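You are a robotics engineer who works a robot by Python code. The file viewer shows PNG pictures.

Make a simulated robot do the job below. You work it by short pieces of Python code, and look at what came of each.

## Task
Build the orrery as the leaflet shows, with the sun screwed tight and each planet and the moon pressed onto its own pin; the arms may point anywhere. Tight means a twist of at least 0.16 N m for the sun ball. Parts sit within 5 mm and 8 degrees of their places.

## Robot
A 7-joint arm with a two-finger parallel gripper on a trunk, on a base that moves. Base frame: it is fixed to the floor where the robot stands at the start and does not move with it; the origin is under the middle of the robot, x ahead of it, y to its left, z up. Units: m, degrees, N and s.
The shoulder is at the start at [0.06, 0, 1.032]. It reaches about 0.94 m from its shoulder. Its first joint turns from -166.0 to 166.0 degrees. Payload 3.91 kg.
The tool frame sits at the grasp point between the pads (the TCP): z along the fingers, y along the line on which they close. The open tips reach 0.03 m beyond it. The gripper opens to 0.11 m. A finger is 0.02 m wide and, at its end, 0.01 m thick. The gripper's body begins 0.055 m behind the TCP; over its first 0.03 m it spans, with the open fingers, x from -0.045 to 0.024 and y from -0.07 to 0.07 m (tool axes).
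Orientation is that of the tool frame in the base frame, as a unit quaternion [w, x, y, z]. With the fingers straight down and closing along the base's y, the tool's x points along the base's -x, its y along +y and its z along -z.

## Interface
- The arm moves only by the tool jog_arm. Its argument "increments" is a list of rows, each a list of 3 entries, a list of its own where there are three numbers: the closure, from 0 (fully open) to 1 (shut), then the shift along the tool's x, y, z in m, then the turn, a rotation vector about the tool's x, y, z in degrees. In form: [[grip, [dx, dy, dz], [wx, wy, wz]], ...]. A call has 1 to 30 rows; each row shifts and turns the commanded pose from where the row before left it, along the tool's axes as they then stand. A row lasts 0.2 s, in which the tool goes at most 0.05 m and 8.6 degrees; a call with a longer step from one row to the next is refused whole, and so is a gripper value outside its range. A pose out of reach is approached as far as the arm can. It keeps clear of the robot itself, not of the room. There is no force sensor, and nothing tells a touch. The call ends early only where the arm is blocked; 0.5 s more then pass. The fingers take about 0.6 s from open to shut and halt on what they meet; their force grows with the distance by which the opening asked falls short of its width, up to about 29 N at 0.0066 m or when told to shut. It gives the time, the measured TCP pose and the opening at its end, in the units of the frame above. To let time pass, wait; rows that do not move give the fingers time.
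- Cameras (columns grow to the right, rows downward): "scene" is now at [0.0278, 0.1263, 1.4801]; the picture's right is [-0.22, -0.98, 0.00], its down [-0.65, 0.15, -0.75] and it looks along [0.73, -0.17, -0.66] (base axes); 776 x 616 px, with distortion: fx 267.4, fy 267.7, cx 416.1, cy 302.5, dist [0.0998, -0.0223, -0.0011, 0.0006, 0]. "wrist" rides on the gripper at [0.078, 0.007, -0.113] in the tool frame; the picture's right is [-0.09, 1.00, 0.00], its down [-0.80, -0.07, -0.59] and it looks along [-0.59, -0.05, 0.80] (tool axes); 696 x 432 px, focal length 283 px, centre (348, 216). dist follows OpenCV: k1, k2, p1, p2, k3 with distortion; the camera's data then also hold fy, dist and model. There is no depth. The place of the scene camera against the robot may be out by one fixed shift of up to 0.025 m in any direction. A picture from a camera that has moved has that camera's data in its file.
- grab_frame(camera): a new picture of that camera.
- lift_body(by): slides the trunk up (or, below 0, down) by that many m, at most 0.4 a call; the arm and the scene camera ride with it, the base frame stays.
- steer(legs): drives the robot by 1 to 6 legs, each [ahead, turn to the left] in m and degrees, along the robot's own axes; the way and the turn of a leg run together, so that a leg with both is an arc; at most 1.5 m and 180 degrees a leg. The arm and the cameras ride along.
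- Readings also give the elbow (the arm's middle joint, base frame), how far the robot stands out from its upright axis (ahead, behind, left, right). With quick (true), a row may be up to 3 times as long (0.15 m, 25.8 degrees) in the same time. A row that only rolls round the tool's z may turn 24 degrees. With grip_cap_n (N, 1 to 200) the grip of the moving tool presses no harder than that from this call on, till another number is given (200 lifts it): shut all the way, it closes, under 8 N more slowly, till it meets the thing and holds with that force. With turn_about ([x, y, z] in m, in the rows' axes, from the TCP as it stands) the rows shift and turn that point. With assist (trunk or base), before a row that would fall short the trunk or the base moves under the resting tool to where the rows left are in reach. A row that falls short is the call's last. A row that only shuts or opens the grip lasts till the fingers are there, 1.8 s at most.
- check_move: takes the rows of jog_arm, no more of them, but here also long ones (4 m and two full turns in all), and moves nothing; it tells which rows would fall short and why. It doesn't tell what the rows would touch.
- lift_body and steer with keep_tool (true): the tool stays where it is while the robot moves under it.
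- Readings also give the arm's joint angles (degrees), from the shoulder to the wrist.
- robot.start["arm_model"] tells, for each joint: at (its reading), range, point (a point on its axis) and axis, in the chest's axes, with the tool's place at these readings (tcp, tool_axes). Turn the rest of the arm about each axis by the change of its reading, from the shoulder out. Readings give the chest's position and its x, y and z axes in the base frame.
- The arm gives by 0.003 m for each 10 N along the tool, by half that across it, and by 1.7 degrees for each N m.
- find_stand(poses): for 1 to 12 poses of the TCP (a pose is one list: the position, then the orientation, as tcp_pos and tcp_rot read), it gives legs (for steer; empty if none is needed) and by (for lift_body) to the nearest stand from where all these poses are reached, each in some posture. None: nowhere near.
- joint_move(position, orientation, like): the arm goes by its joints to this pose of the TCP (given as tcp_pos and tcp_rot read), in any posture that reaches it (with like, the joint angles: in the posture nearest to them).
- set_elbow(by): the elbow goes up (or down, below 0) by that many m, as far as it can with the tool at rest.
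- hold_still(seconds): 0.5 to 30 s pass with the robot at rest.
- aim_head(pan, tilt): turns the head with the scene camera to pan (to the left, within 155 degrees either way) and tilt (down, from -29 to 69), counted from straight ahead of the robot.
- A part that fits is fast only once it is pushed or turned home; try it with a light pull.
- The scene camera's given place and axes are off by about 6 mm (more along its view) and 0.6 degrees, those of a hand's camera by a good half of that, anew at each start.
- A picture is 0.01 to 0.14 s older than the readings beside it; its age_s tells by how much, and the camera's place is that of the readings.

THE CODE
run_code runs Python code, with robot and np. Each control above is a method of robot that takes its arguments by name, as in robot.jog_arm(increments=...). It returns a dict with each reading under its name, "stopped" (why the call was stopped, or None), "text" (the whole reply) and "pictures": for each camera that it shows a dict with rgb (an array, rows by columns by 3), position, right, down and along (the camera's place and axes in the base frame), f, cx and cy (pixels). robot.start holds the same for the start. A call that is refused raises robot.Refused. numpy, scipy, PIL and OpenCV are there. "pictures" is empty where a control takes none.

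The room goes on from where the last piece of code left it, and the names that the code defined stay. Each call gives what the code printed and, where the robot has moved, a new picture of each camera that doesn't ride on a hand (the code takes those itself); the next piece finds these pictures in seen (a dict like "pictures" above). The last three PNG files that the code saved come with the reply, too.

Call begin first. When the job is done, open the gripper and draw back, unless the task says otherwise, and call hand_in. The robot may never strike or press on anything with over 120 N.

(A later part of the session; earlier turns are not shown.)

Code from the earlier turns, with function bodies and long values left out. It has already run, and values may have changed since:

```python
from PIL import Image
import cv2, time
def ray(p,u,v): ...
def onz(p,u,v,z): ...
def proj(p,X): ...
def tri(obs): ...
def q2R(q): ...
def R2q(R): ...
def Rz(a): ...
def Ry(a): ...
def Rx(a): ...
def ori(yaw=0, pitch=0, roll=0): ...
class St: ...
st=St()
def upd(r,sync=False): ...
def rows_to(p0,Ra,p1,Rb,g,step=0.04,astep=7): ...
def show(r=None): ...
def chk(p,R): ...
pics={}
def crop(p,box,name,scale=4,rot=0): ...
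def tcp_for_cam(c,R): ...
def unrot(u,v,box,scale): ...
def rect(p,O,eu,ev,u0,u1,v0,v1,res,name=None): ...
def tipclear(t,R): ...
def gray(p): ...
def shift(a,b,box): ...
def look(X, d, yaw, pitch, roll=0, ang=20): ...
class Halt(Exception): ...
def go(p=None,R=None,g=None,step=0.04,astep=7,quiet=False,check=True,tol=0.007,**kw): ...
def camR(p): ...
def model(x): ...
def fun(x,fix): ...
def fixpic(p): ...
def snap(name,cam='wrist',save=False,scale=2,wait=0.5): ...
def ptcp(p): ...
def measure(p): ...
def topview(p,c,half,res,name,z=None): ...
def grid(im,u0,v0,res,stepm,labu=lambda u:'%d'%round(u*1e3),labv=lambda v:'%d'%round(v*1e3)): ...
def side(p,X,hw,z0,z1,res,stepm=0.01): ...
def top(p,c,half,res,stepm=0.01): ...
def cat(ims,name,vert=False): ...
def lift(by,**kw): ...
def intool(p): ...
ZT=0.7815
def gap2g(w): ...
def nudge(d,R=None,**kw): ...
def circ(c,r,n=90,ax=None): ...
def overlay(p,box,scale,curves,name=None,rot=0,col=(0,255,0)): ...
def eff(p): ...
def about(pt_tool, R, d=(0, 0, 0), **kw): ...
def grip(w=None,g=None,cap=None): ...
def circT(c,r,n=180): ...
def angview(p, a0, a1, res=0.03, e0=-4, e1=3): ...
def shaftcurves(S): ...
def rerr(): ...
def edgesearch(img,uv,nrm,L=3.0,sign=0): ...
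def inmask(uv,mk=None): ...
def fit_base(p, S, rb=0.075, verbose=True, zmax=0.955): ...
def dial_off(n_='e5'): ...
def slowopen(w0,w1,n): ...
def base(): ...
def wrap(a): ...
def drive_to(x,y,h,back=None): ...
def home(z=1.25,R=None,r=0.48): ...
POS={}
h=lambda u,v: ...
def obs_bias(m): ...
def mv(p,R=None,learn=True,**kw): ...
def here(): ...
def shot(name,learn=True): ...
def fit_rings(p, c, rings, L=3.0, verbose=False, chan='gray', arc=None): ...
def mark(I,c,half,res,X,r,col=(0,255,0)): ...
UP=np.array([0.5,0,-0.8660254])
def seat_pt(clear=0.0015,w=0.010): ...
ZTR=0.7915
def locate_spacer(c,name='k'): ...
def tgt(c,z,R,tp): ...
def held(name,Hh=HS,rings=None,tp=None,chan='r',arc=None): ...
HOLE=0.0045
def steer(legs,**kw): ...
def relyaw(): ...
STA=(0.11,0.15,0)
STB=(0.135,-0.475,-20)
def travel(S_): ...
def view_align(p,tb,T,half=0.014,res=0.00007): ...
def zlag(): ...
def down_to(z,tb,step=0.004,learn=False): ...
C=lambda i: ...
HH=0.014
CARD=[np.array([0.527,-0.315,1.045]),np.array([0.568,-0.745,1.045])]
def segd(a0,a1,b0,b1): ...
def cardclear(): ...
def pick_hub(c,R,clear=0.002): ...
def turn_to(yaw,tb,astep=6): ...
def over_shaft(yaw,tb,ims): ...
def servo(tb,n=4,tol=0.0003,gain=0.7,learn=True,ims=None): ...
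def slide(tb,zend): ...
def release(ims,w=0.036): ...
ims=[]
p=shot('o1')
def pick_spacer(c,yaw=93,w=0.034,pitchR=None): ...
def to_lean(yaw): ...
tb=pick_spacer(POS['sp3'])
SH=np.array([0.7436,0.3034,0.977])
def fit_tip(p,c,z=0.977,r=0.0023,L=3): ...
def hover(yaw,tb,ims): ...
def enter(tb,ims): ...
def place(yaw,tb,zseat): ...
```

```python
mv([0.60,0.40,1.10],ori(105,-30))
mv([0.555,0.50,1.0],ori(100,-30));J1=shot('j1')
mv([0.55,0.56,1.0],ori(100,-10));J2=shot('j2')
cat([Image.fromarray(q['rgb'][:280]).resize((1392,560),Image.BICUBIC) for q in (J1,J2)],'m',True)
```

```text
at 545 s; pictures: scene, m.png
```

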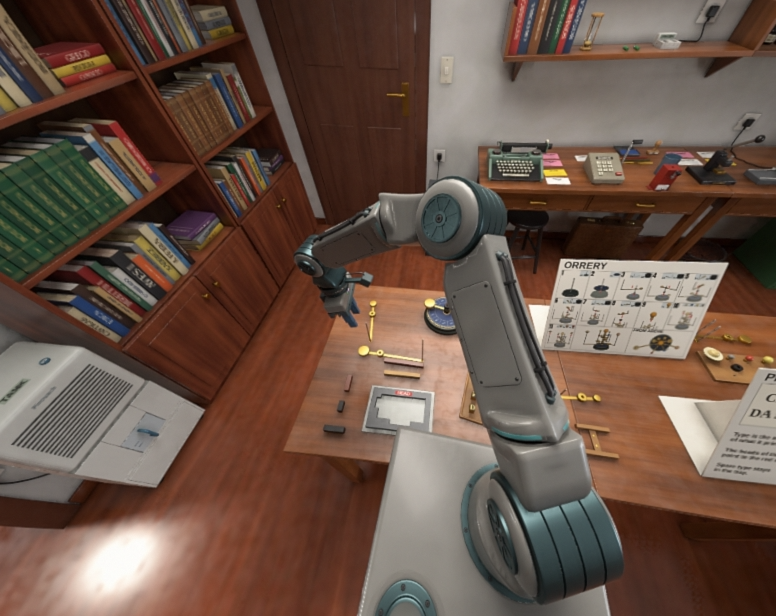

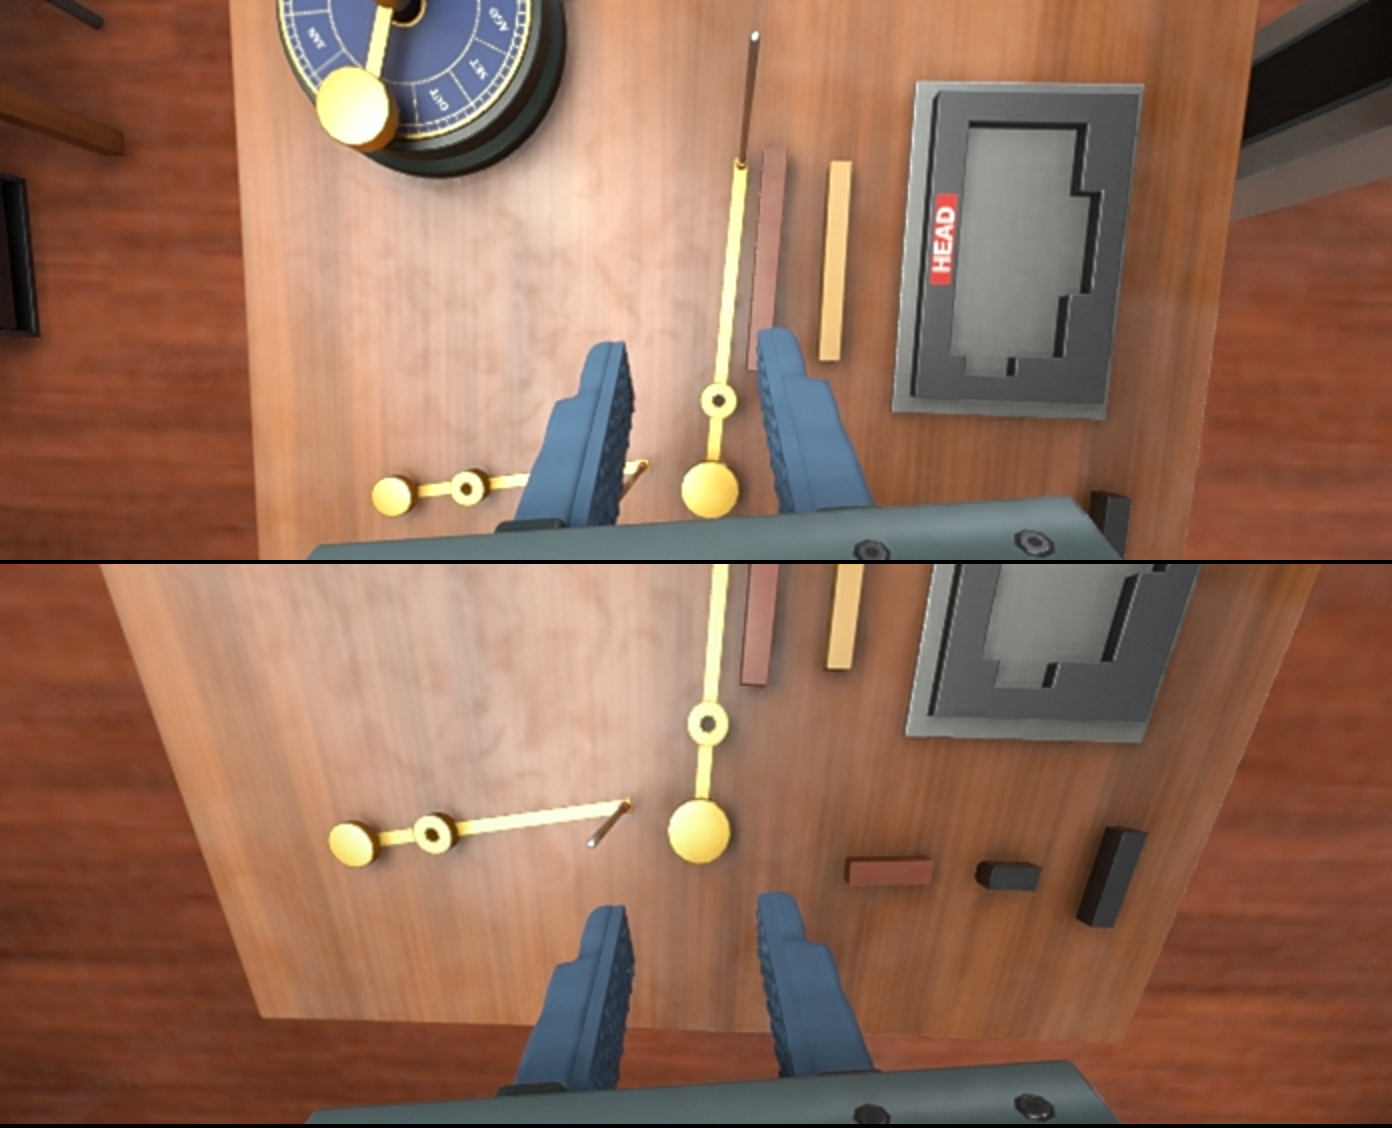

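```python
A=pics['s1'];h2=lambda u,v:h(u,v-564)
hubJ=onz(J2,*h2(707,723),0.7955);hubM=onz(J2,*h2(432,834),0.7955);print(hubJ,onz(J1,*h(718,400),0.7955),hubM)
pinM,e=tri([(J2,*h2(591,843)),(A,*h(895,282))]);print('mars pin',pinM,e,onz(J2,*h2(627,803),0.787))
pinJ,e=tri([(J1,*h(754,37)),(A,*h(573,33))]);print('jup pin',pinJ,e)
print('stick',tri([(J2,*h2(766,685)),(A,*h(838,34))]),onz(J2,*h2(741,684),0.797),onz(J2,*h2(766,685),0.797),onz(J1,*h(764,146),0.797))
# hand as boxes in the tool frame
def handboxes(w):
    a=w/2;B_=[]
    for s_ in (1,-1):
        for (x0,x1,t,z0,z1) in [(-.01,.01,.0097,0,.028),(-.01,.01,.015,-.045,0),(-.013,.013,.019,-.06,-.043)]:
            B_.append(((x0,min(s_*a,s_*(a+t)),z0),(x1,max(s_*a,s_*(a+t)),z1)))
    B_+=[((-.025,-.056,-.11),(.025,.056,-.056)),((-.046,-.04,-.11),(-.02,.04,-.066)),((-.04,-.045,-.25),(.04,.045,-.105)),((.06,-.015,-.15),(.1,.028,-.108)),((.02,-.005,-.14),(.08,.018,-.12))]
    return np.array(B_)
def clearance(t,R,w,pts):
    q=(np.asarray(pts)-t)@R;B_=handboxes(w)
    d=np.maximum(np.maximum(B_[:,0][None]-q[:,None],q[:,None]-B_[:,1][None]),0)
    return np.linalg.norm(d,axis=2).min()
def sweep_clear(c,z,R,tp,w,pts,up=0.25): return min(clearance(tgt(c,z+dz,R,tp),R,w,pts) for dz in np.arange(0,up,0.004))
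def rod(x,y,z0,z1): return np.c_[np.full(30,x),np.full(30,y),np.linspace(z0,z1,30)]
def box(x0,x1,y0,y1,z): 
    X,Y=np.meshgrid(np.linspace(x0,x1,6),np.linspace(y0,y1,40));return np.c_[X.ravel(),Y.ravel(),np.full(X.size,z)]
obsA=rod(*pinM[:2],ZT,pinM[2]);obsB=box(0.521,0.536,0.355,0.487,0.798);obsC=np.vstack([rod(*pinJ[:2],ZT,pinJ[2]),circ([0.55,0.562,0.795],0.019)])
for yaw in list(range(-180,180,15)):
    R=ori(yaw,-30);print(yaw,[round(sweep_clear(hubJ,ZT,R,seat_pt(0.003),0.03,o)*1e3,1) for o in (obsA,obsB,obsC)],end=' | ')
```

```text
[0.5497 0.5046 0.7955] [0.5502 0.5044 0.7955] [0.7025 0.5757 0.7955]
mars pin [0.5947 0.5525 0.8887] [0.000554839555586136, 0.0005548395555863033] [0.5917 0.55   0.787 ]
jup pin [0.5513 0.3622 0.916 ] [0.000640207688244194, 0.0006402076882439562]
stick (array([0.5216, 0.4842, 0.7953]), [0.000561391907071117, 0.0005613919070711441]) [0.5341 0.4852 0.797 ] [0.5213 0.4845 0.797 ] [0.5384 0.3558 0.797 ]
-180 [np.float64(39.8), np.float64(1.1), np.float64(13.7)] | -165 [np.float64(44.4), np.float64(4.9), np.float64(11.8)] | -150 [np.float64(50.3), np.float64(9.3), np.float64(10.7)] | -135 [np.float64(54.6), np.float64(14.4), np.float64(13.2)] | -120 [np.float64(51.4), np.float64(12.8), np.float64(18.4)] | -105 [np.float64(45.8), np.float64(8.3), np.float64(19.0)] | -90 [np.float64(40.7), np.float64(4.4), np.float64(23.5)] | -75 [np.float64(38.2), np.float64(0.0), np.float64(19.7)] | -60 [np.float64(36.1), np.float64(0.0), np.float64(18.2)] | -45 [np.float64(20.9), np.float64(0.0), np.float64(13.1)] | -30 [np.float64(8.2), np.float64(0.0), np.float64(10.7)] | -15 [np.float64(2.0), np.float64(0.0), np.float64(11.9)] | 0 [np.float64(0.0), np.float64(1.2), np.float64(13.7)] | 15 [np.float64(0.0), np.float64(5.4), np.float64(12.0)] | 30 [np.float64(0.0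), np.float64(10.4), np.float64(11.2)] | 45 [np.float64(0.0), np.float64(15.5), np.float64(13.3)] | 60 [np.float64(0.0), np.float64(14.1), np.float64(17.6)] | 75 [np.float64(0.0), np.float64(9.3), np.float64(22.3)] | 90 [np.float64(0.0), np.float64(5.0), np.float64(26.3)] | 105 [np.float64(0.0), np.float64(0.0), np.float64(22.2)] | 120 [np.float64(7.0), np.float64(0.0), np.float64(17.4)] | 135 [np.float64(17.3), np.float64(0.0), np.float64(13.2)] | 150 [np.float64(32.4), np.float64(0.0), np.float64(11.2)] | 165 [np.float64(38.0), np.float64(0.0), np.float64(12.0)] |
at 545 s; pictures: none, as the robot has not moved
```

```python
satpin=np.r_[SH[:2]+0.185*np.array([np.cos(np.radians(-100)),np.sin(np.radians(-100))]),0.978]
for yaw in (-70,-80,-90,-100): print(yaw,sweep_clear(SH,0.85,ori(yaw,-30),seat_pt(0.003),0.036,rod(*satpin[:2],0.83,0.98)))
go([0.55,0.45,1.15],ori(60,0),quiet=True);go([0.55,0.45,1.15],ori(-60,0),quiet=True,astep=8)
Ra=ori(-125,-30);c=hubJ.copy()
mv(tgt(c,1.10,Ra,seat_pt(0.003)),Ra,g=gap2g(0.031));print(st.last['joint angles'],st.last['elbow'])
mv(tgt(c,ZT+0.06,Ra,seat_pt(0.003)),step=0.03);print(st.last['joint angles'],st.last['elbow'])
p=shot('k');c=fit_rings(p,c,[(HOLE,0,1)],L=5,verbose=True);print(c)
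mark(mark(top(p,c,0.08,0.00025),c,0.08,0.00025,c,0.011),c,0.08,0.00025,c,HOLE).save('m.png')
```

```text
-70 0.06287165637665768
-80 0.05605456936809923
-90 0.06022042441120199
-100 0.06265444570012116
[-27.4, 12.1, 14.4, 120.9, 13.7, 18.8, 153.7] [0.2781, 0.2143, 1.5187]
[-22.5, 49.0, 20.1, 123.4, 11.1, -19.0, 145.5] [0.4604, 0.285, 1.3784]
fit d [-0.28 -0.55 -0.34] n 48 res 0.08
[0.5495 0.504  0.7955]
at 555 s; pictures: scene, m.png
```

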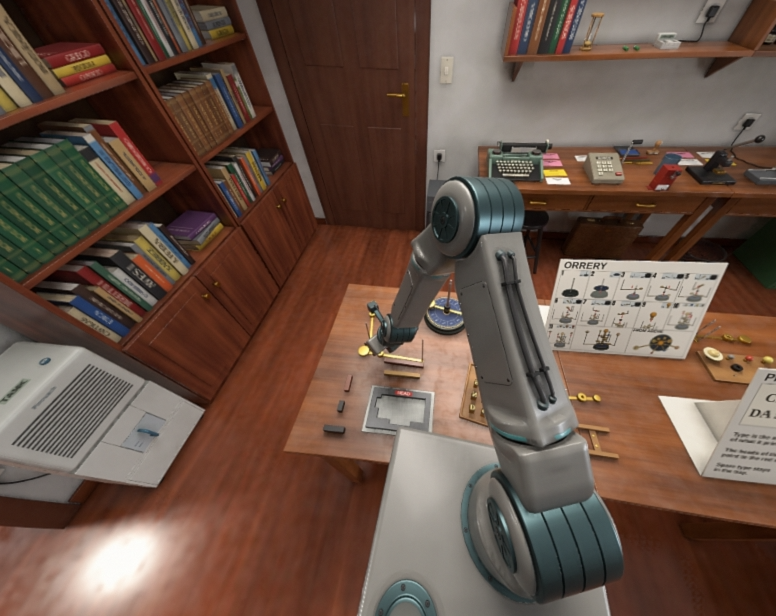

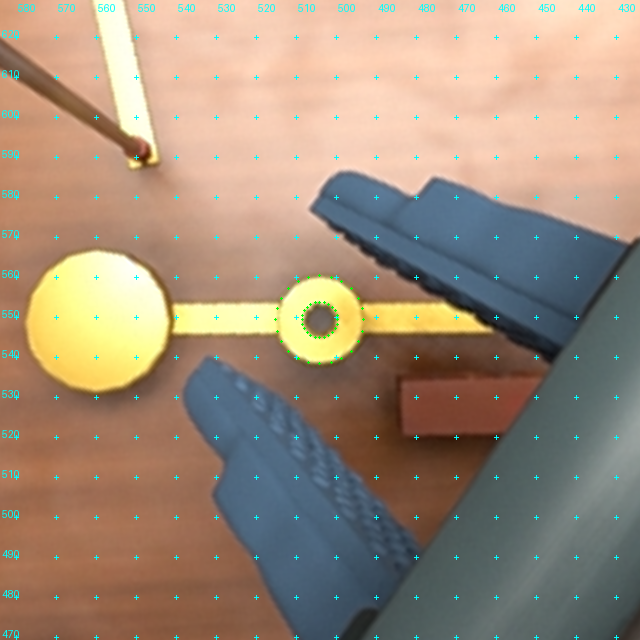

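```python
def pick_hub(c,R,clear=0.002):
    tp=seat_pt(clear)
    for dz in (0.022,0.007,0):
        mv(tgt(c,ZT+dz,R,tp),R,step=0.015 if dz>0.01 else 0.004);p=shot('k0');c=fit_rings(p,c,[(HOLE-0.0004,0,1)],L=3);print(c,'card',cardclear(),rerr())
        if cardclear()<0.055: raise Halt('card')
    gp=grip(g=1,cap=200);p1=shot('k1')
    if not 0.019<gp<0.023: raise Halt('gap')
    mv(here()+[0,0,0.01],step=0.003);mv(here()+[0,0,0.02],step=0.01)
    p2,X2,tt=held('k2',rings=[(0.011,0,-1)],tp=tp+UP*HH)
    p2,X,tb=held('k2',rings=[(HOLE,0,1)],tp=tp)
    cat([mark(top(p2,X,0.016,0.0001),X,0.016,0.0001,X,HOLE)]+[overlay(q,(250,0,450,280),1.5,[]) for q in (p1,p2)],'m')
    return tb
tb=pick_hub(c,Ra,0.003)
```

```text
[0.55   0.504  0.7955] card 0.673 [ 0.1516 -0.1486 -0.0513]
[0.5502 0.5041 0.7955] card 0.672 [ 0.1516 -0.1486 -0.0513]
[0.5504 0.5039 0.7955] card 0.668 [ 0.3478 -0.0464  0.0013]
gap 0.0204
fit d [ 0.01  0.4  -0.51] n 48 res 0.19
held: w 10.33 y -0.22
fit d [-0.66  0.68  0.01] n 48 res 0.19
held: w 10.18 y -0.93
at 564 s; pictures: scene, m.png
```

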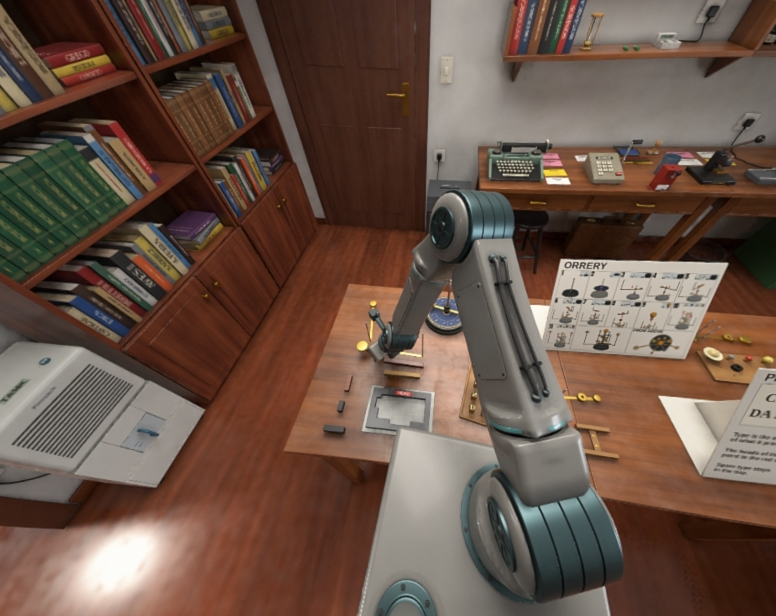

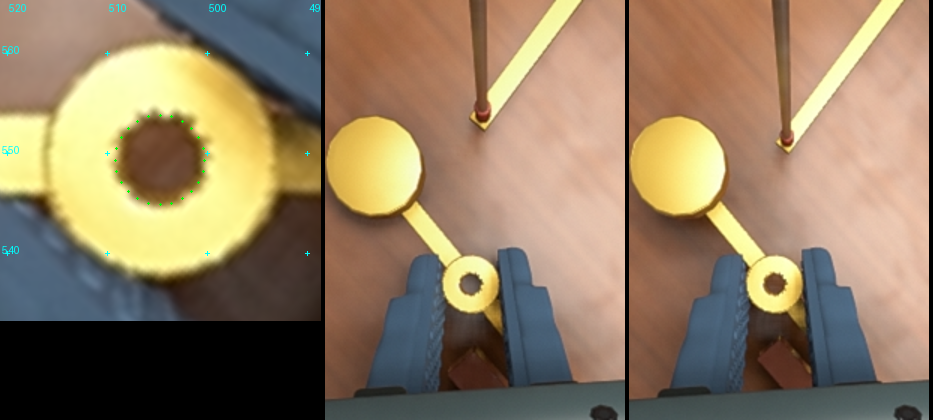

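```python
tb[1]+=0.0003
go(st.p+[0,0,0.26],step=0.025,quiet=True)
place(-85,tb,0.850)
```

```text
tip [0.7433 0.3029 0.977 ] [  0.3362  -0.2323 -10.4735] 176.65939331054688
off [[-0.84, 0.01], [-0.06, -0.04]] z 0.9812 rot [-0.   -0.14  0.05]
off [[-0.14, 0.7], [-0.16, -0.41], [-0.14, -0.41], [0.58, -0.43], [0.24, 0.45], [0.29, 0.39], [0.3, 0.39]] z 0.9676 rot [-0.   -0.14  0.05]
lag 0.0004 off [[0.11, 0.18]] z 0.9609 rot [-0.   -0.14  0.05]
z 0.955 lag 0.7 [0.16 0.08] [-0.   -0.14  0.05]
z 0.934 lag 0.3 [0.2  0.14] [ 0.07 -0.05  0.07]
z 0.914 lag 1.0 [0.09 0.16] [ 0.23 -0.05  0.11]
z 0.894 lag 0.1 [0.18 0.2 ] [ 0.23 -0.05  0.11]
z 0.874 lag 1.8 [0.08 0.17] [ 0.07 -0.05  0.07]
z 0.854 lag 2.0 [0.19 0.16] [ 0.23 -0.05  0.11]
z 0.851 lag 1.6 [0.02 0.08] [-0.   -0.14  0.05]
gap 0.0358
at 605 s; pictures: scene, m.png, m2.png
```

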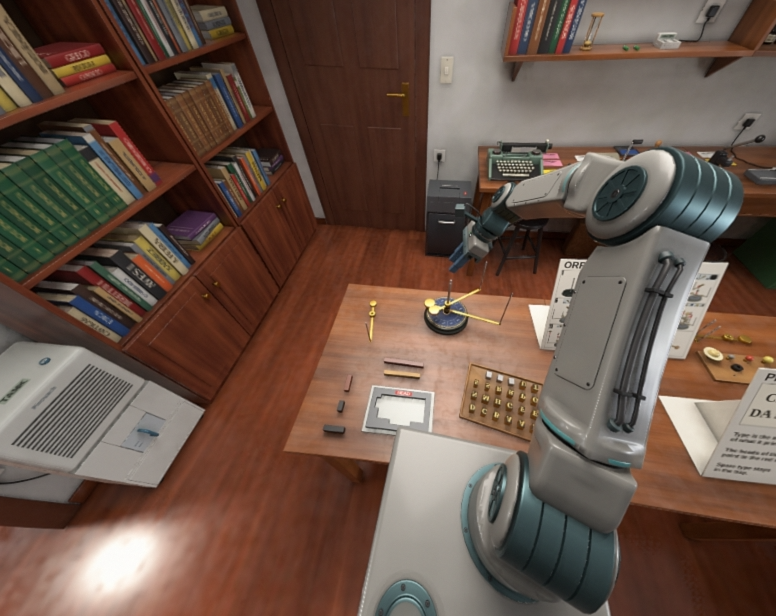

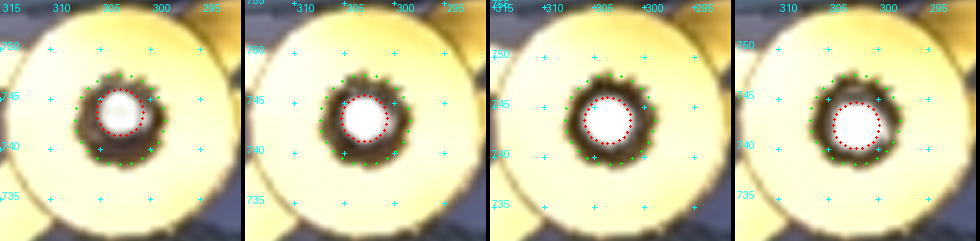

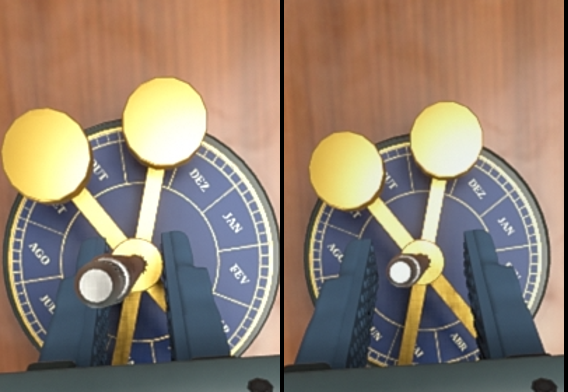

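```python
def inspect(name,zmax=0.99):
    go([st.p[0],st.p[1],max(st.p[2],1.12)],quiet=True)
    go([0.60,0.30,1.14],ori(0,0),quiet=True,astep=8)
    R=ori(0,55);t=tcp_for_cam([0.46,0.30,0.975],R);mv(t+[0,0,0.06],R);mv(t,R)
    p=shot(name);side(p,SH,0.1,0.79,zmax,0.00025).save(name+'.png')
    go([0.58,0.30,1.16],ori(0,10),quiet=True,astep=8);return p
p=inspect('o2')
to_lean(110)
travel(STB)
tb=pick_spacer(POS['sp5'])
```

```text
base [0.1384, -0.4666, -20.9] gap 0.0358 q [42.3, 17.7, 65.3, 112.0, -49.6, 70.8, -66.3]
fit d [0.22 1.16 0.01] n 48 res 0.14
[ 0.6828 -0.7385  0.8025] card 0.102
fit d [-0.31  0.22 -0.11] n 48 res 0.09
fit d [ 0.14 -0.17 -0.04] n 48 res 0.09
fit d [ 0.11 -0.02  0.01] n 48 res 0.1
[ 0.6828 -0.7385  0.8025] card 0.069 [ 0.2154  0.0238 -0.0477]
gap 0.02
fit d [ 0.17 -0.05 -0.3 ] n 48 res 0.11
held: w 10.05 y -0.17
fit d [ 0.41  0.14 -0.13] n 48 res 0.1
held: w 9.88 y -0.42
at 645 s; pictures: scene, o2.png, m.png
```

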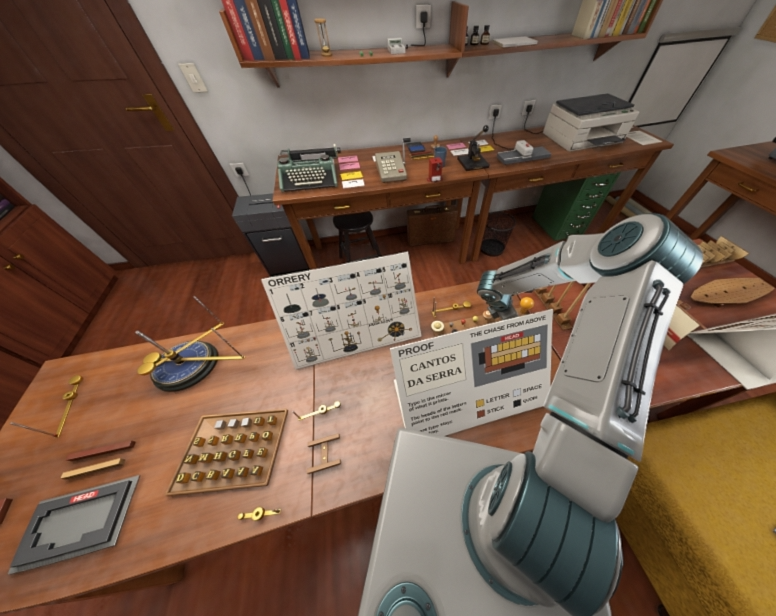

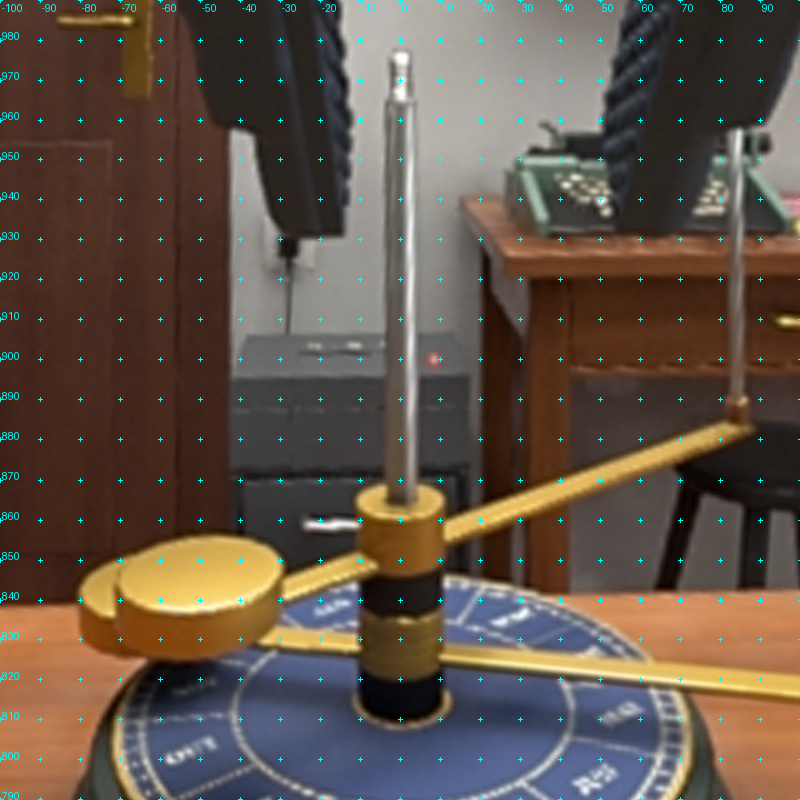

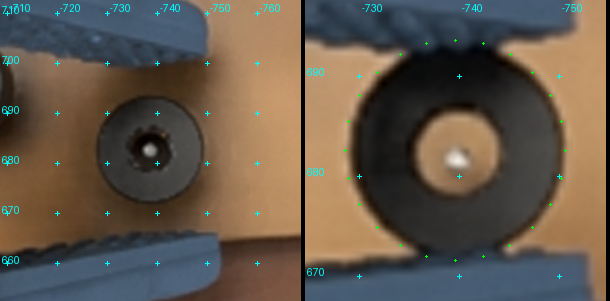

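```python
def elbow_up(by=0.15):
    r=upd(robot.set_elbow(by=by));print('elbow',r['elbow'],r['joint angles'],np.round((st.mp-st.p)*1e3,1));upd(robot.hold_still(seconds=0.5),True);st.b=np.zeros(3);st.bw=0.3
nudge([0,0,0.08]);elbow_up()
travel(STA)
place(105,tb,0.864)
```

```text
elbow [0.4593, -0.6173, 1.3988] [7.7, 45.0, 15.9, 105.7, -69.6, 42.1, -52.4] [ 1.3 -0.1 -1.1]
base [0.1156, 0.1581, 2.6] gap 0.02 q [13.7, 8.6, 28.8, 113.8, -39.9, 60.0, -78.2]
tip [0.744  0.3047 0.977 ] [  0.6439   2.0075 -10.6437] 185.524169921875
off [[1.91, -0.6], [-0.08, -0.01]] z 0.9814 rot [ 0.2   0.11 -0.09]
off [[-0.69, -0.1], [0.33, -0.12]] z 0.9677 rot [ 0.09  0.2  -0.05]
lag -0.0003 off [[0.26, -0.24]] z 0.9603 rot [ 0.26  0.2  -0.07]
z 0.955 lag -0.5 [ 0.32 -0.1 ] [ 0.26  0.2  -0.07]
z 0.934 lag 0.3 [0.06 0.33] [ 0.18 -0.04  0.07]
z 0.914 lag -0.2 [ 0.22 -0.15] [0.07 0.18 0.04]
z 0.894 lag -1.0 [ 0.1  -0.07] [0.07 0.18 0.04]
z 0.874 lag -1.0 [-0.12 -0.28] [0.07 0.18 0.04]
z 0.865 lag 0.6 [0.37 0.05] [ 0.25  0.22 -0.01]
gap 0.0364
at 695 s; pictures: scene, m.png, m2.png
```

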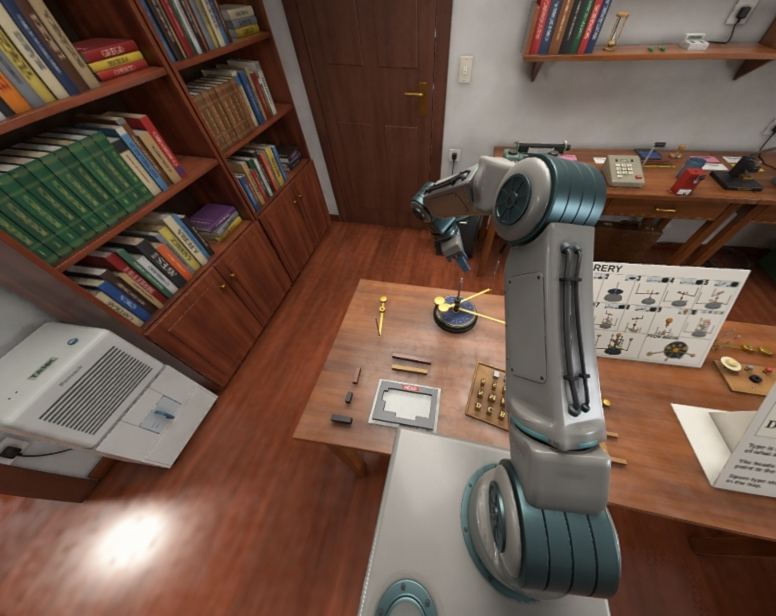

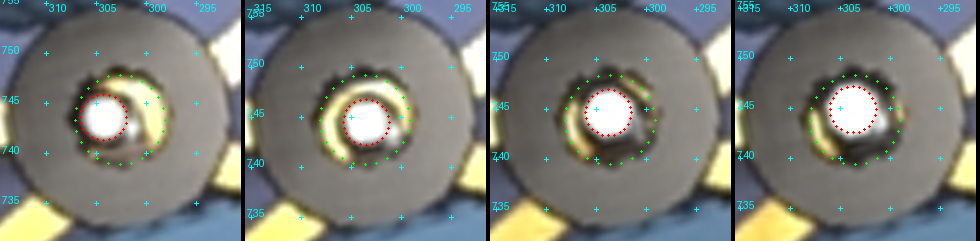

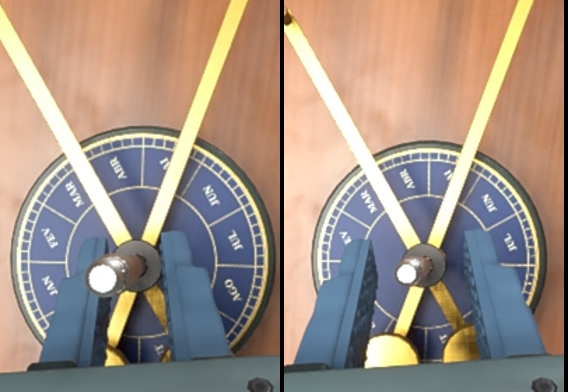

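```python
def pinat(r,a,ztop,z0): return rod(SH[0]+r*np.cos(np.radians(a)),SH[1]+r*np.sin(np.radians(a)),z0,ztop)
PINS=[pinat(0.185,-100,0.98,0.825),pinat(0.142,-50,0.987,0.85)]
own=np.vstack([rod(*pinM[:2],ZT,pinM[2]),circ([0.747,0.586,0.795],0.014)])
for yaw in (-100,-110,-120): print(yaw,sweep_clear(hubM,ZT,ori(yaw,-30),seat_pt(0.003),0.034,np.vstack([own,rod(SH[0],SH[1],0.8,0.98),circ([0.755,0.367,0.84],0.02)])))
for yaw in (-70,-80,-90): print(yaw,sweep_clear(SH,0.875,ori(yaw,-30),seat_pt(0.003),0.036,np.vstack(PINS)))
go([0.62,0.45,1.16],ori(60,0),quiet=True);go([0.62,0.48,1.16],ori(-60,0),quiet=True,astep=8)
Ra=ori(-105,-30);c=hubM.copy()
mv(tgt(c,1.10,Ra,seat_pt(0.003)),Ra,g=gap2g(0.034));print(st.last['joint angles'],st.last['elbow'])
mv(tgt(c,ZT+0.06,Ra,seat_pt(0.003)),step=0.03);print(st.last['joint angles'],st.last['elbow'])
p=shot('k');c=fit_rings(p,c,[(HOLE,0,1)],L=5,verbose=True);print(c)
assert np.linalg.norm(c-hubM)<0.003
tb=pick_hub(c,Ra,0.003)
```

```text
-100 0.0022554337433519844
-110 0.002876266199885737
-120 0.005686164055971933
-70 0.02723360788302192
-80 0.03158851827079756
-90 0.041746821678491405
[-23.9, 37.0, 8.3, 80.8, 22.7, 42.0, 123.1] [0.4042, 0.281, 1.4352]
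[-17.9, 61.3, 17.0, 84.0, 25.9, 16.9, 107.5] [0.5005, 0.2958, 1.3038]
fit d [ 1.36 -1.19 -0.35] n 48 res 0.13
[0.7039 0.5746 0.7955]
[0.7038 0.5743 0.7955] card 0.65 [-0.1097  0.1783  0.1155]
[0.7032 0.5746 0.7955] card 0.65 [-0.1097  0.1783  0.1155]
[0.7033 0.5749 0.7955] card 0.645 [-0.1097  0.1783  0.1155]
gap 0.0214
fit d [-0.07  0.45 -0.5 ] n 48 res 0.14
held: w 10.41 y -0.19
fit d [-0.77  0.38  0.03] n 48 res 0.18
held: w 10.17 y -0.85
at 714 s; pictures: scene, m.png
```

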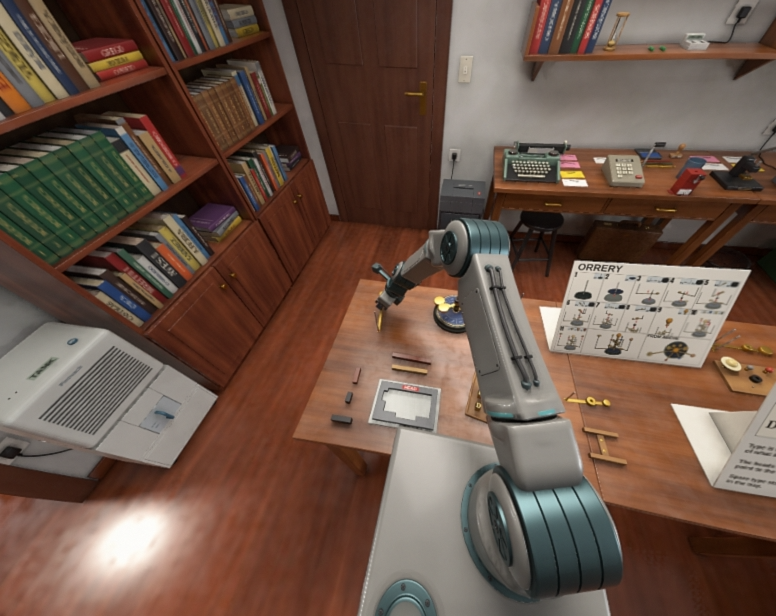

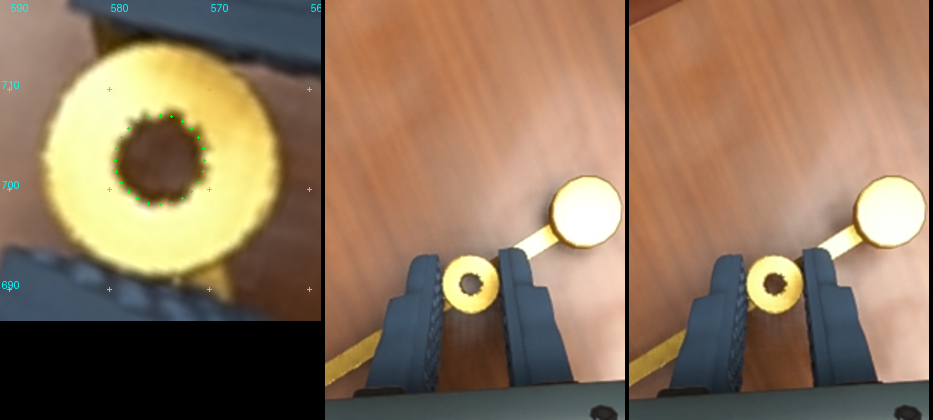

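```python
def place(yaw,tb,zseat,w=0.036):
    ims=[];hover(yaw,tb,ims);enter(tb,ims);cat(ims,'m')
    slide(tb,zseat+0.0012);ims=[];release(ims,w);cat(ims,'m2')
tb[1]+=0.0003
go(st.p+[0,0,0.26],step=0.025,quiet=True)
place(-80,tb,0.875,0.029)
```

```text
tip [0.7432 0.3036 0.977 ] [ -0.8634   1.1109 -10.7966] 152.24984741210938
off [[-0.19, 0.45]] z 0.9813 rot [-0.15 -0.07 -0.03]
off [[-0.76, -0.22], [-0.09, -0.35], [-0.09, -0.35], [-0.1, -0.35], [-0.09, -0.35], [0.47, 0.72], [0.44, 0.53]] z 0.9680 rot [-0.15 -0.07 -0.03]
lag 0.0003 off [[-0.12, 0.06]] z 0.9608 rot [-0.06 -0.14 -0.01]
z 0.955 lag 0.1 [-0.04  0.32] [ 0.02  0.12 -0.08]
z 0.934 lag -0.6 [0.24 0.04] [-0.14  0.11 -0.12]
z 0.914 lag 0.7 [-0.11  0.08] [ 0.05 -0.06 -0.15]
z 0.894 lag -0.1 [0.12 0.44] [ 0.01  0.28 -0.08]
z 0.876 lag -0.3 [0.02 0.4 ] [-0.03  0.02 -0.17]
gap 0.0288
at 749 s; pictures: scene, m.png, m2.png
```

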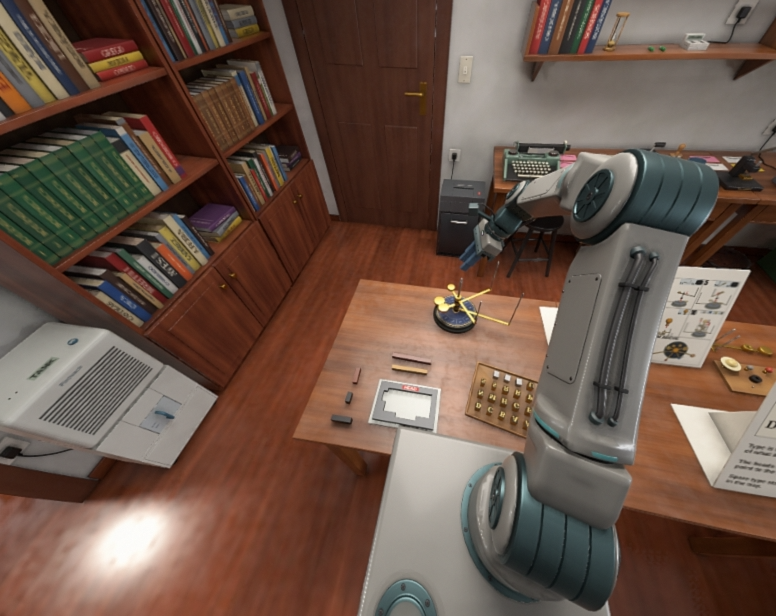

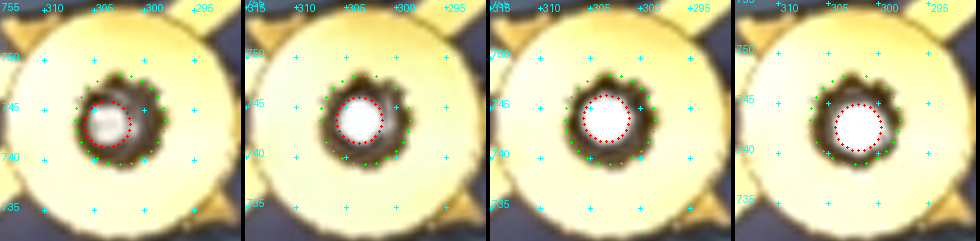

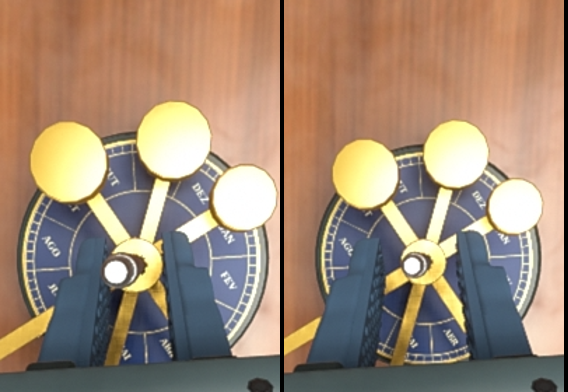

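```python
def sph(c,r,n=300):
    k=np.arange(n)+0.5;ph=np.arccos(1-2*k/n);th=np.pi*(1+5**.5)*k
    return np.array(c)+r*np.c_[np.cos(th)*np.sin(ph),np.sin(th)*np.sin(ph),np.cos(ph)]
GL=dict(saturn=([0.724,-0.4973,0.812],0.013),mercury=([0.7267,-0.5489,0.805],0.007),mars=([0.7302,-0.5935,0.806],0.008),venus=([0.733,-0.6384,0.808],0.0095),jupiter=([0.7356,-0.6834,0.8145],0.016),earth=([0.7384,-0.7287,0.809],0.010),moon=([0.741,-0.7724,0.805],0.006),sun=([0.7438,-0.8258,0.842],0.023))
PEG=[(0.6707,-0.5396),(0.6736,-0.589),(0.6767,-0.6385),(0.68,-0.6886),(0.6828,-0.7385),(0.686,-0.789)]
obG=np.vstack([sph(*v) for v in GL.values()]+[circ(GL['saturn'][0],0.025)])
obP=np.vstack([circ([x_,y_,z_],0.0016,8) for x_,y_ in PEG for z_ in (0.794,0.7975)])
obC=np.vstack([np.linspace(CARD[0]-k*np.array([0.147,0.015,0.26]),CARD[1]-k*np.array([0.147,0.015,0.26]),60) for k in (0,0.05,0.1,0.2)])
obE=np.vstack([rod(0.811,-0.503,0.79,0.87),rod(0.79,-0.503,0.79,0.87)])
for n in ('sp1','sp4','sp6'):
    print(n)
    for yaw in range(-150,181,15):
        R=ori(yaw,-30);w_=tgt(POS[n],ZTR,R,seat_pt())-0.205*R[:,2]
        print('  ',yaw,[float(round(sweep_clear(POS[n],ZTR,R,seat_pt(),0.029,o,0.12)*1e3,1)) for o in (obG,obP,obC,obE)],round(float(np.linalg.norm(w_-[0.196,-0.495,1.157])),2),end='')
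    print()
```

```text
sp1
   -150 [9.9, 5.2, 0.0, 94.9] 0.45   -135 [5.7, 2.0, 0.0, 90.0] 0.47   -120 [0.3, 3.1, 10.5, 84.6] 0.5   -105 [0.0, 2.9, 44.1, 81.0] 0.52   -90 [0.0, 4.8, 84.3, 78.3] 0.55   -75 [0.0, 8.1, 96.9, 64.5] 0.58   -60 [0.0, 11.9, 109.2, 54.2] 0.6   -45 [0.0, 15.0, 119.5, 46.6] 0.62   -30 [4.0, 15.9, 118.4, 35.0] 0.63   -15 [7.8, 14.8, 119.1, 19.9] 0.63   0 [6.3, 12.2, 121.5, 11.1] 0.63   15 [6.7, 8.4, 118.5, 11.6] 0.63   30 [8.5, 5.1, 113.3, 14.0] 0.62   45 [4.8, 3.0, 110.2, 10.1] 0.6   60 [0.0, 3.1, 109.5, 16.2] 0.58   75 [0.0, 2.2, 105.8, 22.6] 0.55   90 [0.0, 4.7, 93.7, 38.2] 0.53   105 [0.0, 9.8, 72.9, 48.6] 0.5   120 [0.0, 13.8, 34.1, 56.1] 0.47   135 [0.0, 15.2, 3.6, 67.4] 0.45   150 [4.9, 15.9, 0.0, 79.7] 0.43   165 [9.2, 14.7, 0.0, 81.6] 0.42   180 [10.8, 14.1, 0.0, 85.7] 0.42
sp4
   -150 [14.2, 0.3, 0.0, 193.4] 0.5   -135 [10.1, 0.0, 13.3, 198.0] 0.53   -120 [4.5, 0.0, 43.3, 203.8] 0.56   -105 [0.8, 0.4, 58.6, 201.4] 0.59   -90 [0.0, 2.8, 72.5, 195.9] 0.61   -75 [1.6, 4.8, 84.6, 192.0] 0.63   -60 [0.0, 7.7, 97.6, 186.2] 0.65   -45 [0.0, 11.7, 106.4, 173.7] 0.66   -30 [0.0, 14.9, 105.2, 164.4] 0.67   -15 [0.0, 10.6, 105.9, 157.5] 0.67   0 [3.1, 6.8, 108.4, 141.9] 0.66   15 [7.5, 4.3, 105.4, 126.7] 0.65   30 [7.1, 2.2, 100.1, 113.4] 0.64   45 [2.7, 0.0, 97.1, 107.8] 0.61   60 [0.0, 0.0, 96.4, 114.2] 0.59   75 [0.0, 0.0, 93.0, 111.3] 0.56   90 [0.0, 1.3, 80.5, 108.4] 0.53   105 [0.0, 4.8, 59.9, 119.0] 0.51   120 [1.5, 8.7, 21.0, 132.3] 0.48   135 [0.0, 12.9, 0.0, 148.7] 0.47   150 [0.6, 15.5, 0.0, 160.8] 0.46   165 [5.3, 11.8, 0.0, 167.6] 0.46   180 [10.5, 7.7, 0.0, 178.4] 0.47
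sp6
   -150 [5.9, 0.0, 61.2, 292.5] 0.56   -135 [4.8, 1.2, 75.2, 296.1] 0.59   -120 [3.7, 3.3, 87.2, 301.2] 0.62   -105 [2.0, 5.6, 100.1, 304.9] 0.65   -90 [0.0, 9.0, 112.7, 299.1] 0.67   -75 [0.0, 13.0, 112.8, 294.5] 0.69   -60 [0.0, 12.7, 111.6, 291.6] 0.71   -45 [0.0, 8.8, 112.7, 278.8] 0.71   -30 [0.0, 5.5, 115.8, 268.5] 0.72   -15 [0.0, 3.0, 113.6, 261.9] 0.71   0 [0.0, 1.0, 107.3, 248.2] 0.7   15 [0.0, 0.0, 103.5, 230.6] 0.69   30 [0.0, 0.0, 103.0, 213.8] 0.67   45 [0.0, 0.0, 105.6, 199.4] 0.64   60 [1.8, 2.1, 94.2, 197.8] 0.61   75 [3.5, 5.8, 81.5, 202.5] 0.58   90 [5.1, 9.9, 69.2, 196.7] 0.56   105 [5.3, 14.0, 45.9, 203.6] 0.53   120 [9.2, 13.6, 7.7, 221.2] 0.51   135 [14.7, 9.5, 0.0, 236.9] 0.5   150 [19.3, 5.5, 0.0, 254.8] 0.5   165 [19.9, 1.8, 0.0, 263.9] 0.5   180 [15.5, 0.0, 12.7, 271.9] 0.52
at 749 s; pictures: none, as the robot has not moved
```

```python
def pick_spacer(c,yaw=93,w=0.034):
    R=ori(yaw,-30);tp=seat_pt();c=np.array(c,float)
    mv(tgt(c,1.12,R,tp),R,g=gap2g(w),astep=8)
    mv(tgt(c,ZTR+0.13,R,tp))
    if st.last['joint angles'][2]>25: elbow_up()
    mv(tgt(c,ZTR+0.075,R,tp),R);c0_=c.copy();p,c=locate_spacer(c);print(c,'card',cardclear())
    if np.linalg.norm((c-c0_)[:2])>0.003: raise Halt('moved?')
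    for dz in (0.04,0.018,0.007,0):
        mv(tgt(c,ZTR+dz,R,tp),step=0.012 if dz>0.01 else 0.004);p0,c=locate_spacer(c,'k0')
        if cardclear()<0.055: raise Halt('card')
    print(c,'card',cardclear(),rerr())
    gp=grip(g=1,cap=20)
    if not 0.019<gp<0.023: raise Halt('gap')
    mv(here()+[0,0,0.012],step=0.004);mv(here()+[0,0,0.03],step=0.01);mv(here()+[0,0,0.03],step=0.02)
    p2,X,tt=held('k2');p2,Xb,tb=held('k2',rings=[(HOLE,0,-1)],tp=seat_pt())
    cat([top(p0,c,0.05,0.00025),mark(top(p2,X,0.015,0.0001),X,0.015,0.0001,X,0.011)],'m')
    return tb
go([0.62,0.28,1.17],quiet=True)
go(None,ori(0,-10),quiet=True,astep=8)
to_lean(110)
travel(STB)
tb=pick_spacer(POS['sp6'],95,0.029)
```

```text
base [0.111, -0.4686, -21.3] gap 0.0294 q [23.9, 11.6, 41.9, 111.3, -41.5, 66.6, -70.7]
elbow [0.4295, -0.6628, 1.3756] [13.8, 49.2, 19.5, 94.2, -67.0, 44.8, -65.8] [ 2.  -0.2  1.2]
fit d [0.73 1.45 0.05] n 48 res 0.11
[ 0.6935 -0.8043  0.8025] card 0.11
fit d [-0.14 -0.36 -0.12] n 48 res 0.08
fit d [ 0.12 -0.11 -0.14] n 48 res 0.11
fit d [-0.53 -0.21 -0.07] n 48 res 0.07
fit d [ 0.25 -0.18  0.05] n 48 res 0.13
[ 0.6932 -0.8052  0.8025] card 0.073 [ 0.0789  0.2781 -0.0163]
gap 0.0206
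fit d [ 0.22  0.09 -0.25] n 48 res 0.12
held: w 9.93 y -0.23
fit d [ 0.39  0.29 -0.05] n 48 res 0.06
held: w 9.75 y -0.41
at 788 s; pictures: scene, m.png
```

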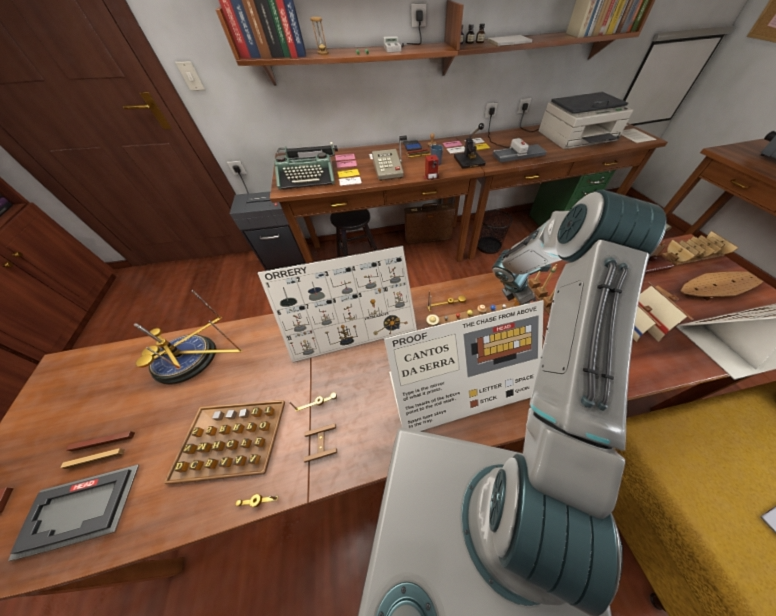

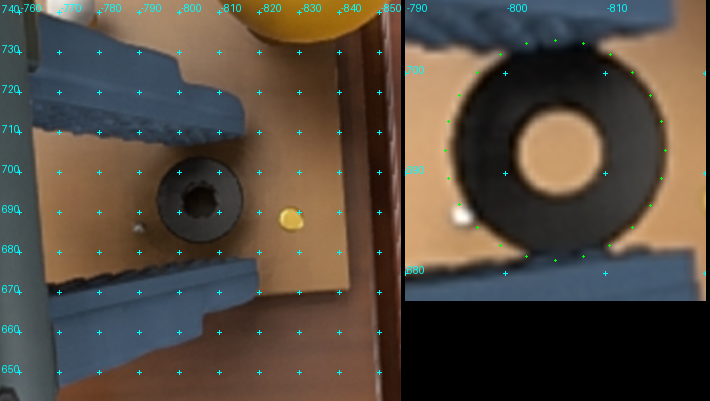

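```python
PINS.append(pinat(0.114,-142,0.984,0.875))
cl=sweep_clear(SH,0.889,ori(100,-30),seat_pt(),0.031,np.vstack(PINS));print(cl);assert cl>0.02
travel(STA)
place(100,tb,0.889,0.031)
```

```text
0.08292202928921304
base [0.1098, 0.1352, 0.9] gap 0.0207 q [16.7, 8.4, 32.8, 114.7, -40.9, 59.4, -78.5]
tip [0.7439 0.3042 0.977 ] [ 0.6262  0.8252 -9.6661] 157.92027282714844
off [[0.74, -0.61], [0.47, 0.23], [-0.6, -0.19], [0.25, -0.13]] z 0.9813 rot [-0.05 -0.07  0.25]
off [[-0.22, -0.64], [0.01, 0.59], [-0.14, 0.4], [0.03, -0.76], [0.87, 0.31], [-0.36, -0.1], [-0.01, -0.2]] z 0.9677 rot [-0.05 -0.07  0.25]
lag 0.0003 off [[0.04, 0.32]] z 0.9608 rot [-0.05 -0.07  0.25]
z 0.955 lag -0.1 [-0.15  0.19] [-0.05 -0.07  0.25]
z 0.934 lag -0.2 [-0.2  -0.38] [-0.05 -0.07  0.25]
z 0.914 lag -0.3 [ 0.28 -0.12] [ 0.21 -0.11  0.23]
z 0.894 lag 0.9 [-0.15  0.42] [-0.07 -0.04  0.32]
z 0.890 lag -1.3 [ 0.03 -0.12] [ 0.27 -0.2   0.34]
gap 0.0312
at 840 s; pictures: scene, m.png, m2.png
```

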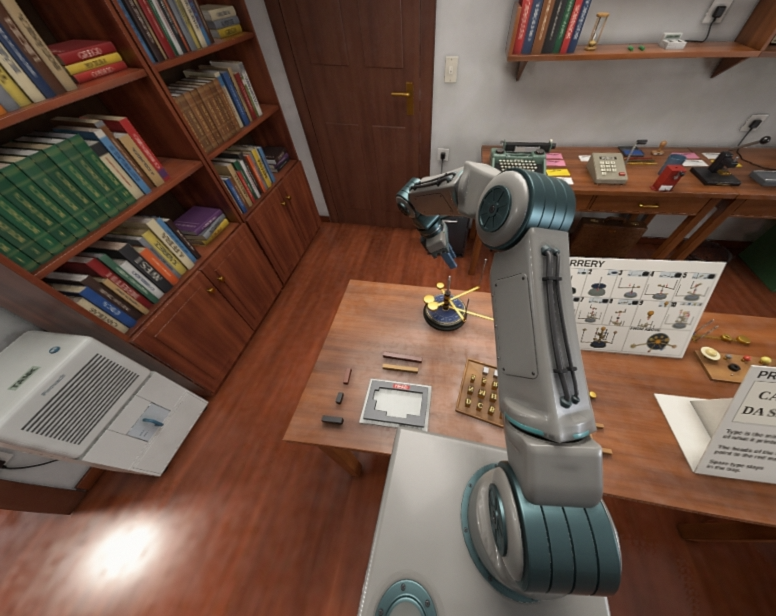

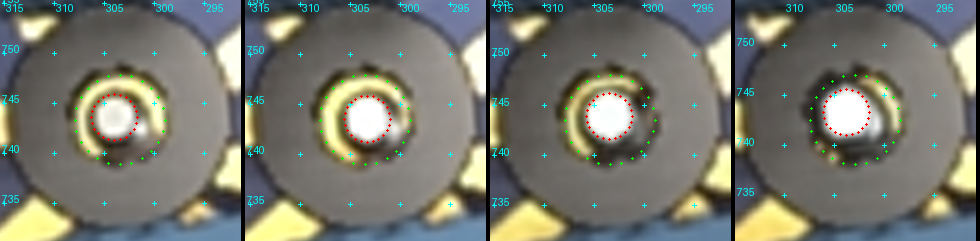

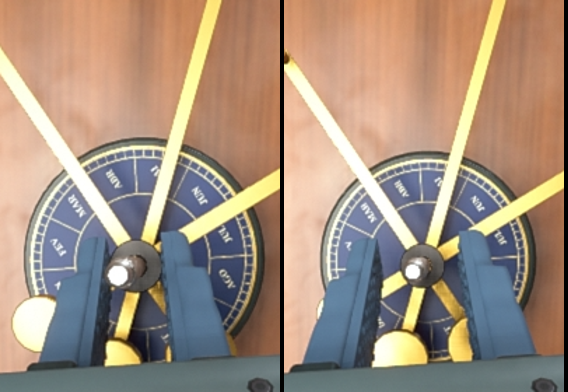

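```python
hubE=np.array([0.8133,-0.5902,0.7955]);own=np.vstack([obE,circ([0.8148,-0.6358,0.795],0.0135)])
yaw=-115
cl=[sweep_clear(hubE,ZT,ori(yaw,-30),seat_pt(0.003),0.032,o) for o in (own,obG,obC)];print(cl);assert min(cl)>0.006
go([0.62,0.25,1.17],ori(60,0),quiet=True,astep=8);go(None,ori(-60,0),quiet=True,astep=8)
travel(STB)
Ra=ori(yaw,-30);c=hubE.copy()
mv(tgt(c,1.10,Ra,seat_pt(0.003)),Ra,g=gap2g(0.032))
mv(tgt(c,ZT+0.13,Ra,seat_pt(0.003)),step=0.03);elbow_up()
mv(tgt(c,ZT+0.06,Ra,seat_pt(0.003)),Ra,step=0.03);print(st.last['joint angles'],st.last['elbow'],cardclear())
p=shot('k');c=fit_rings(p,c,[(HOLE,0,1)],L=5,verbose=True);print(c)
assert np.linalg.norm(c-hubE)<0.003
tb=pick_hub(c,Ra,0.003)
```

```text
[np.float64(0.014240328191915725), np.float64(0.03204194710949145), np.float64(0.1341335981655136)]
base [0.1224, -0.4697, -20.3] gap 0.0312 q [9.4, 10.8, 10.2, 105.0, -1.9, 64.3, 62.7]
elbow [0.4888, -0.6373, 1.3324] [7.3, 57.4, 14.1, 76.6, 25.0, 46.9, 77.7] [-1.1 -1.1  1.7]
[7.3, 65.0, 14.6, 74.9, 25.8, 41.7, 73.9] [0.5032, -0.647, 1.2832] 0.139
fit d [ 0.67 -1.03 -0.47] n 48 res 0.15
[ 0.814  -0.5912  0.7955]
[ 0.8137 -0.5909  0.7955] card 0.117 [-0.0378  0.0792 -0.0526]
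[ 0.8135 -0.5912  0.7955] card 0.109 [-0.0378  0.0792 -0.0526]
[ 0.8137 -0.5913  0.7955] card 0.106 [-0.0378  0.0792 -0.0526]
gap 0.0208
fit d [-0.44 -0.26 -0.45] n 48 res 0.19
held: w 9.58 y -0.29
fit d [-0.86 -0.21  0.  ] n 48 res 0.28
held: w 9.45 y -0.69
at 876 s; pictures: scene, m.png
```

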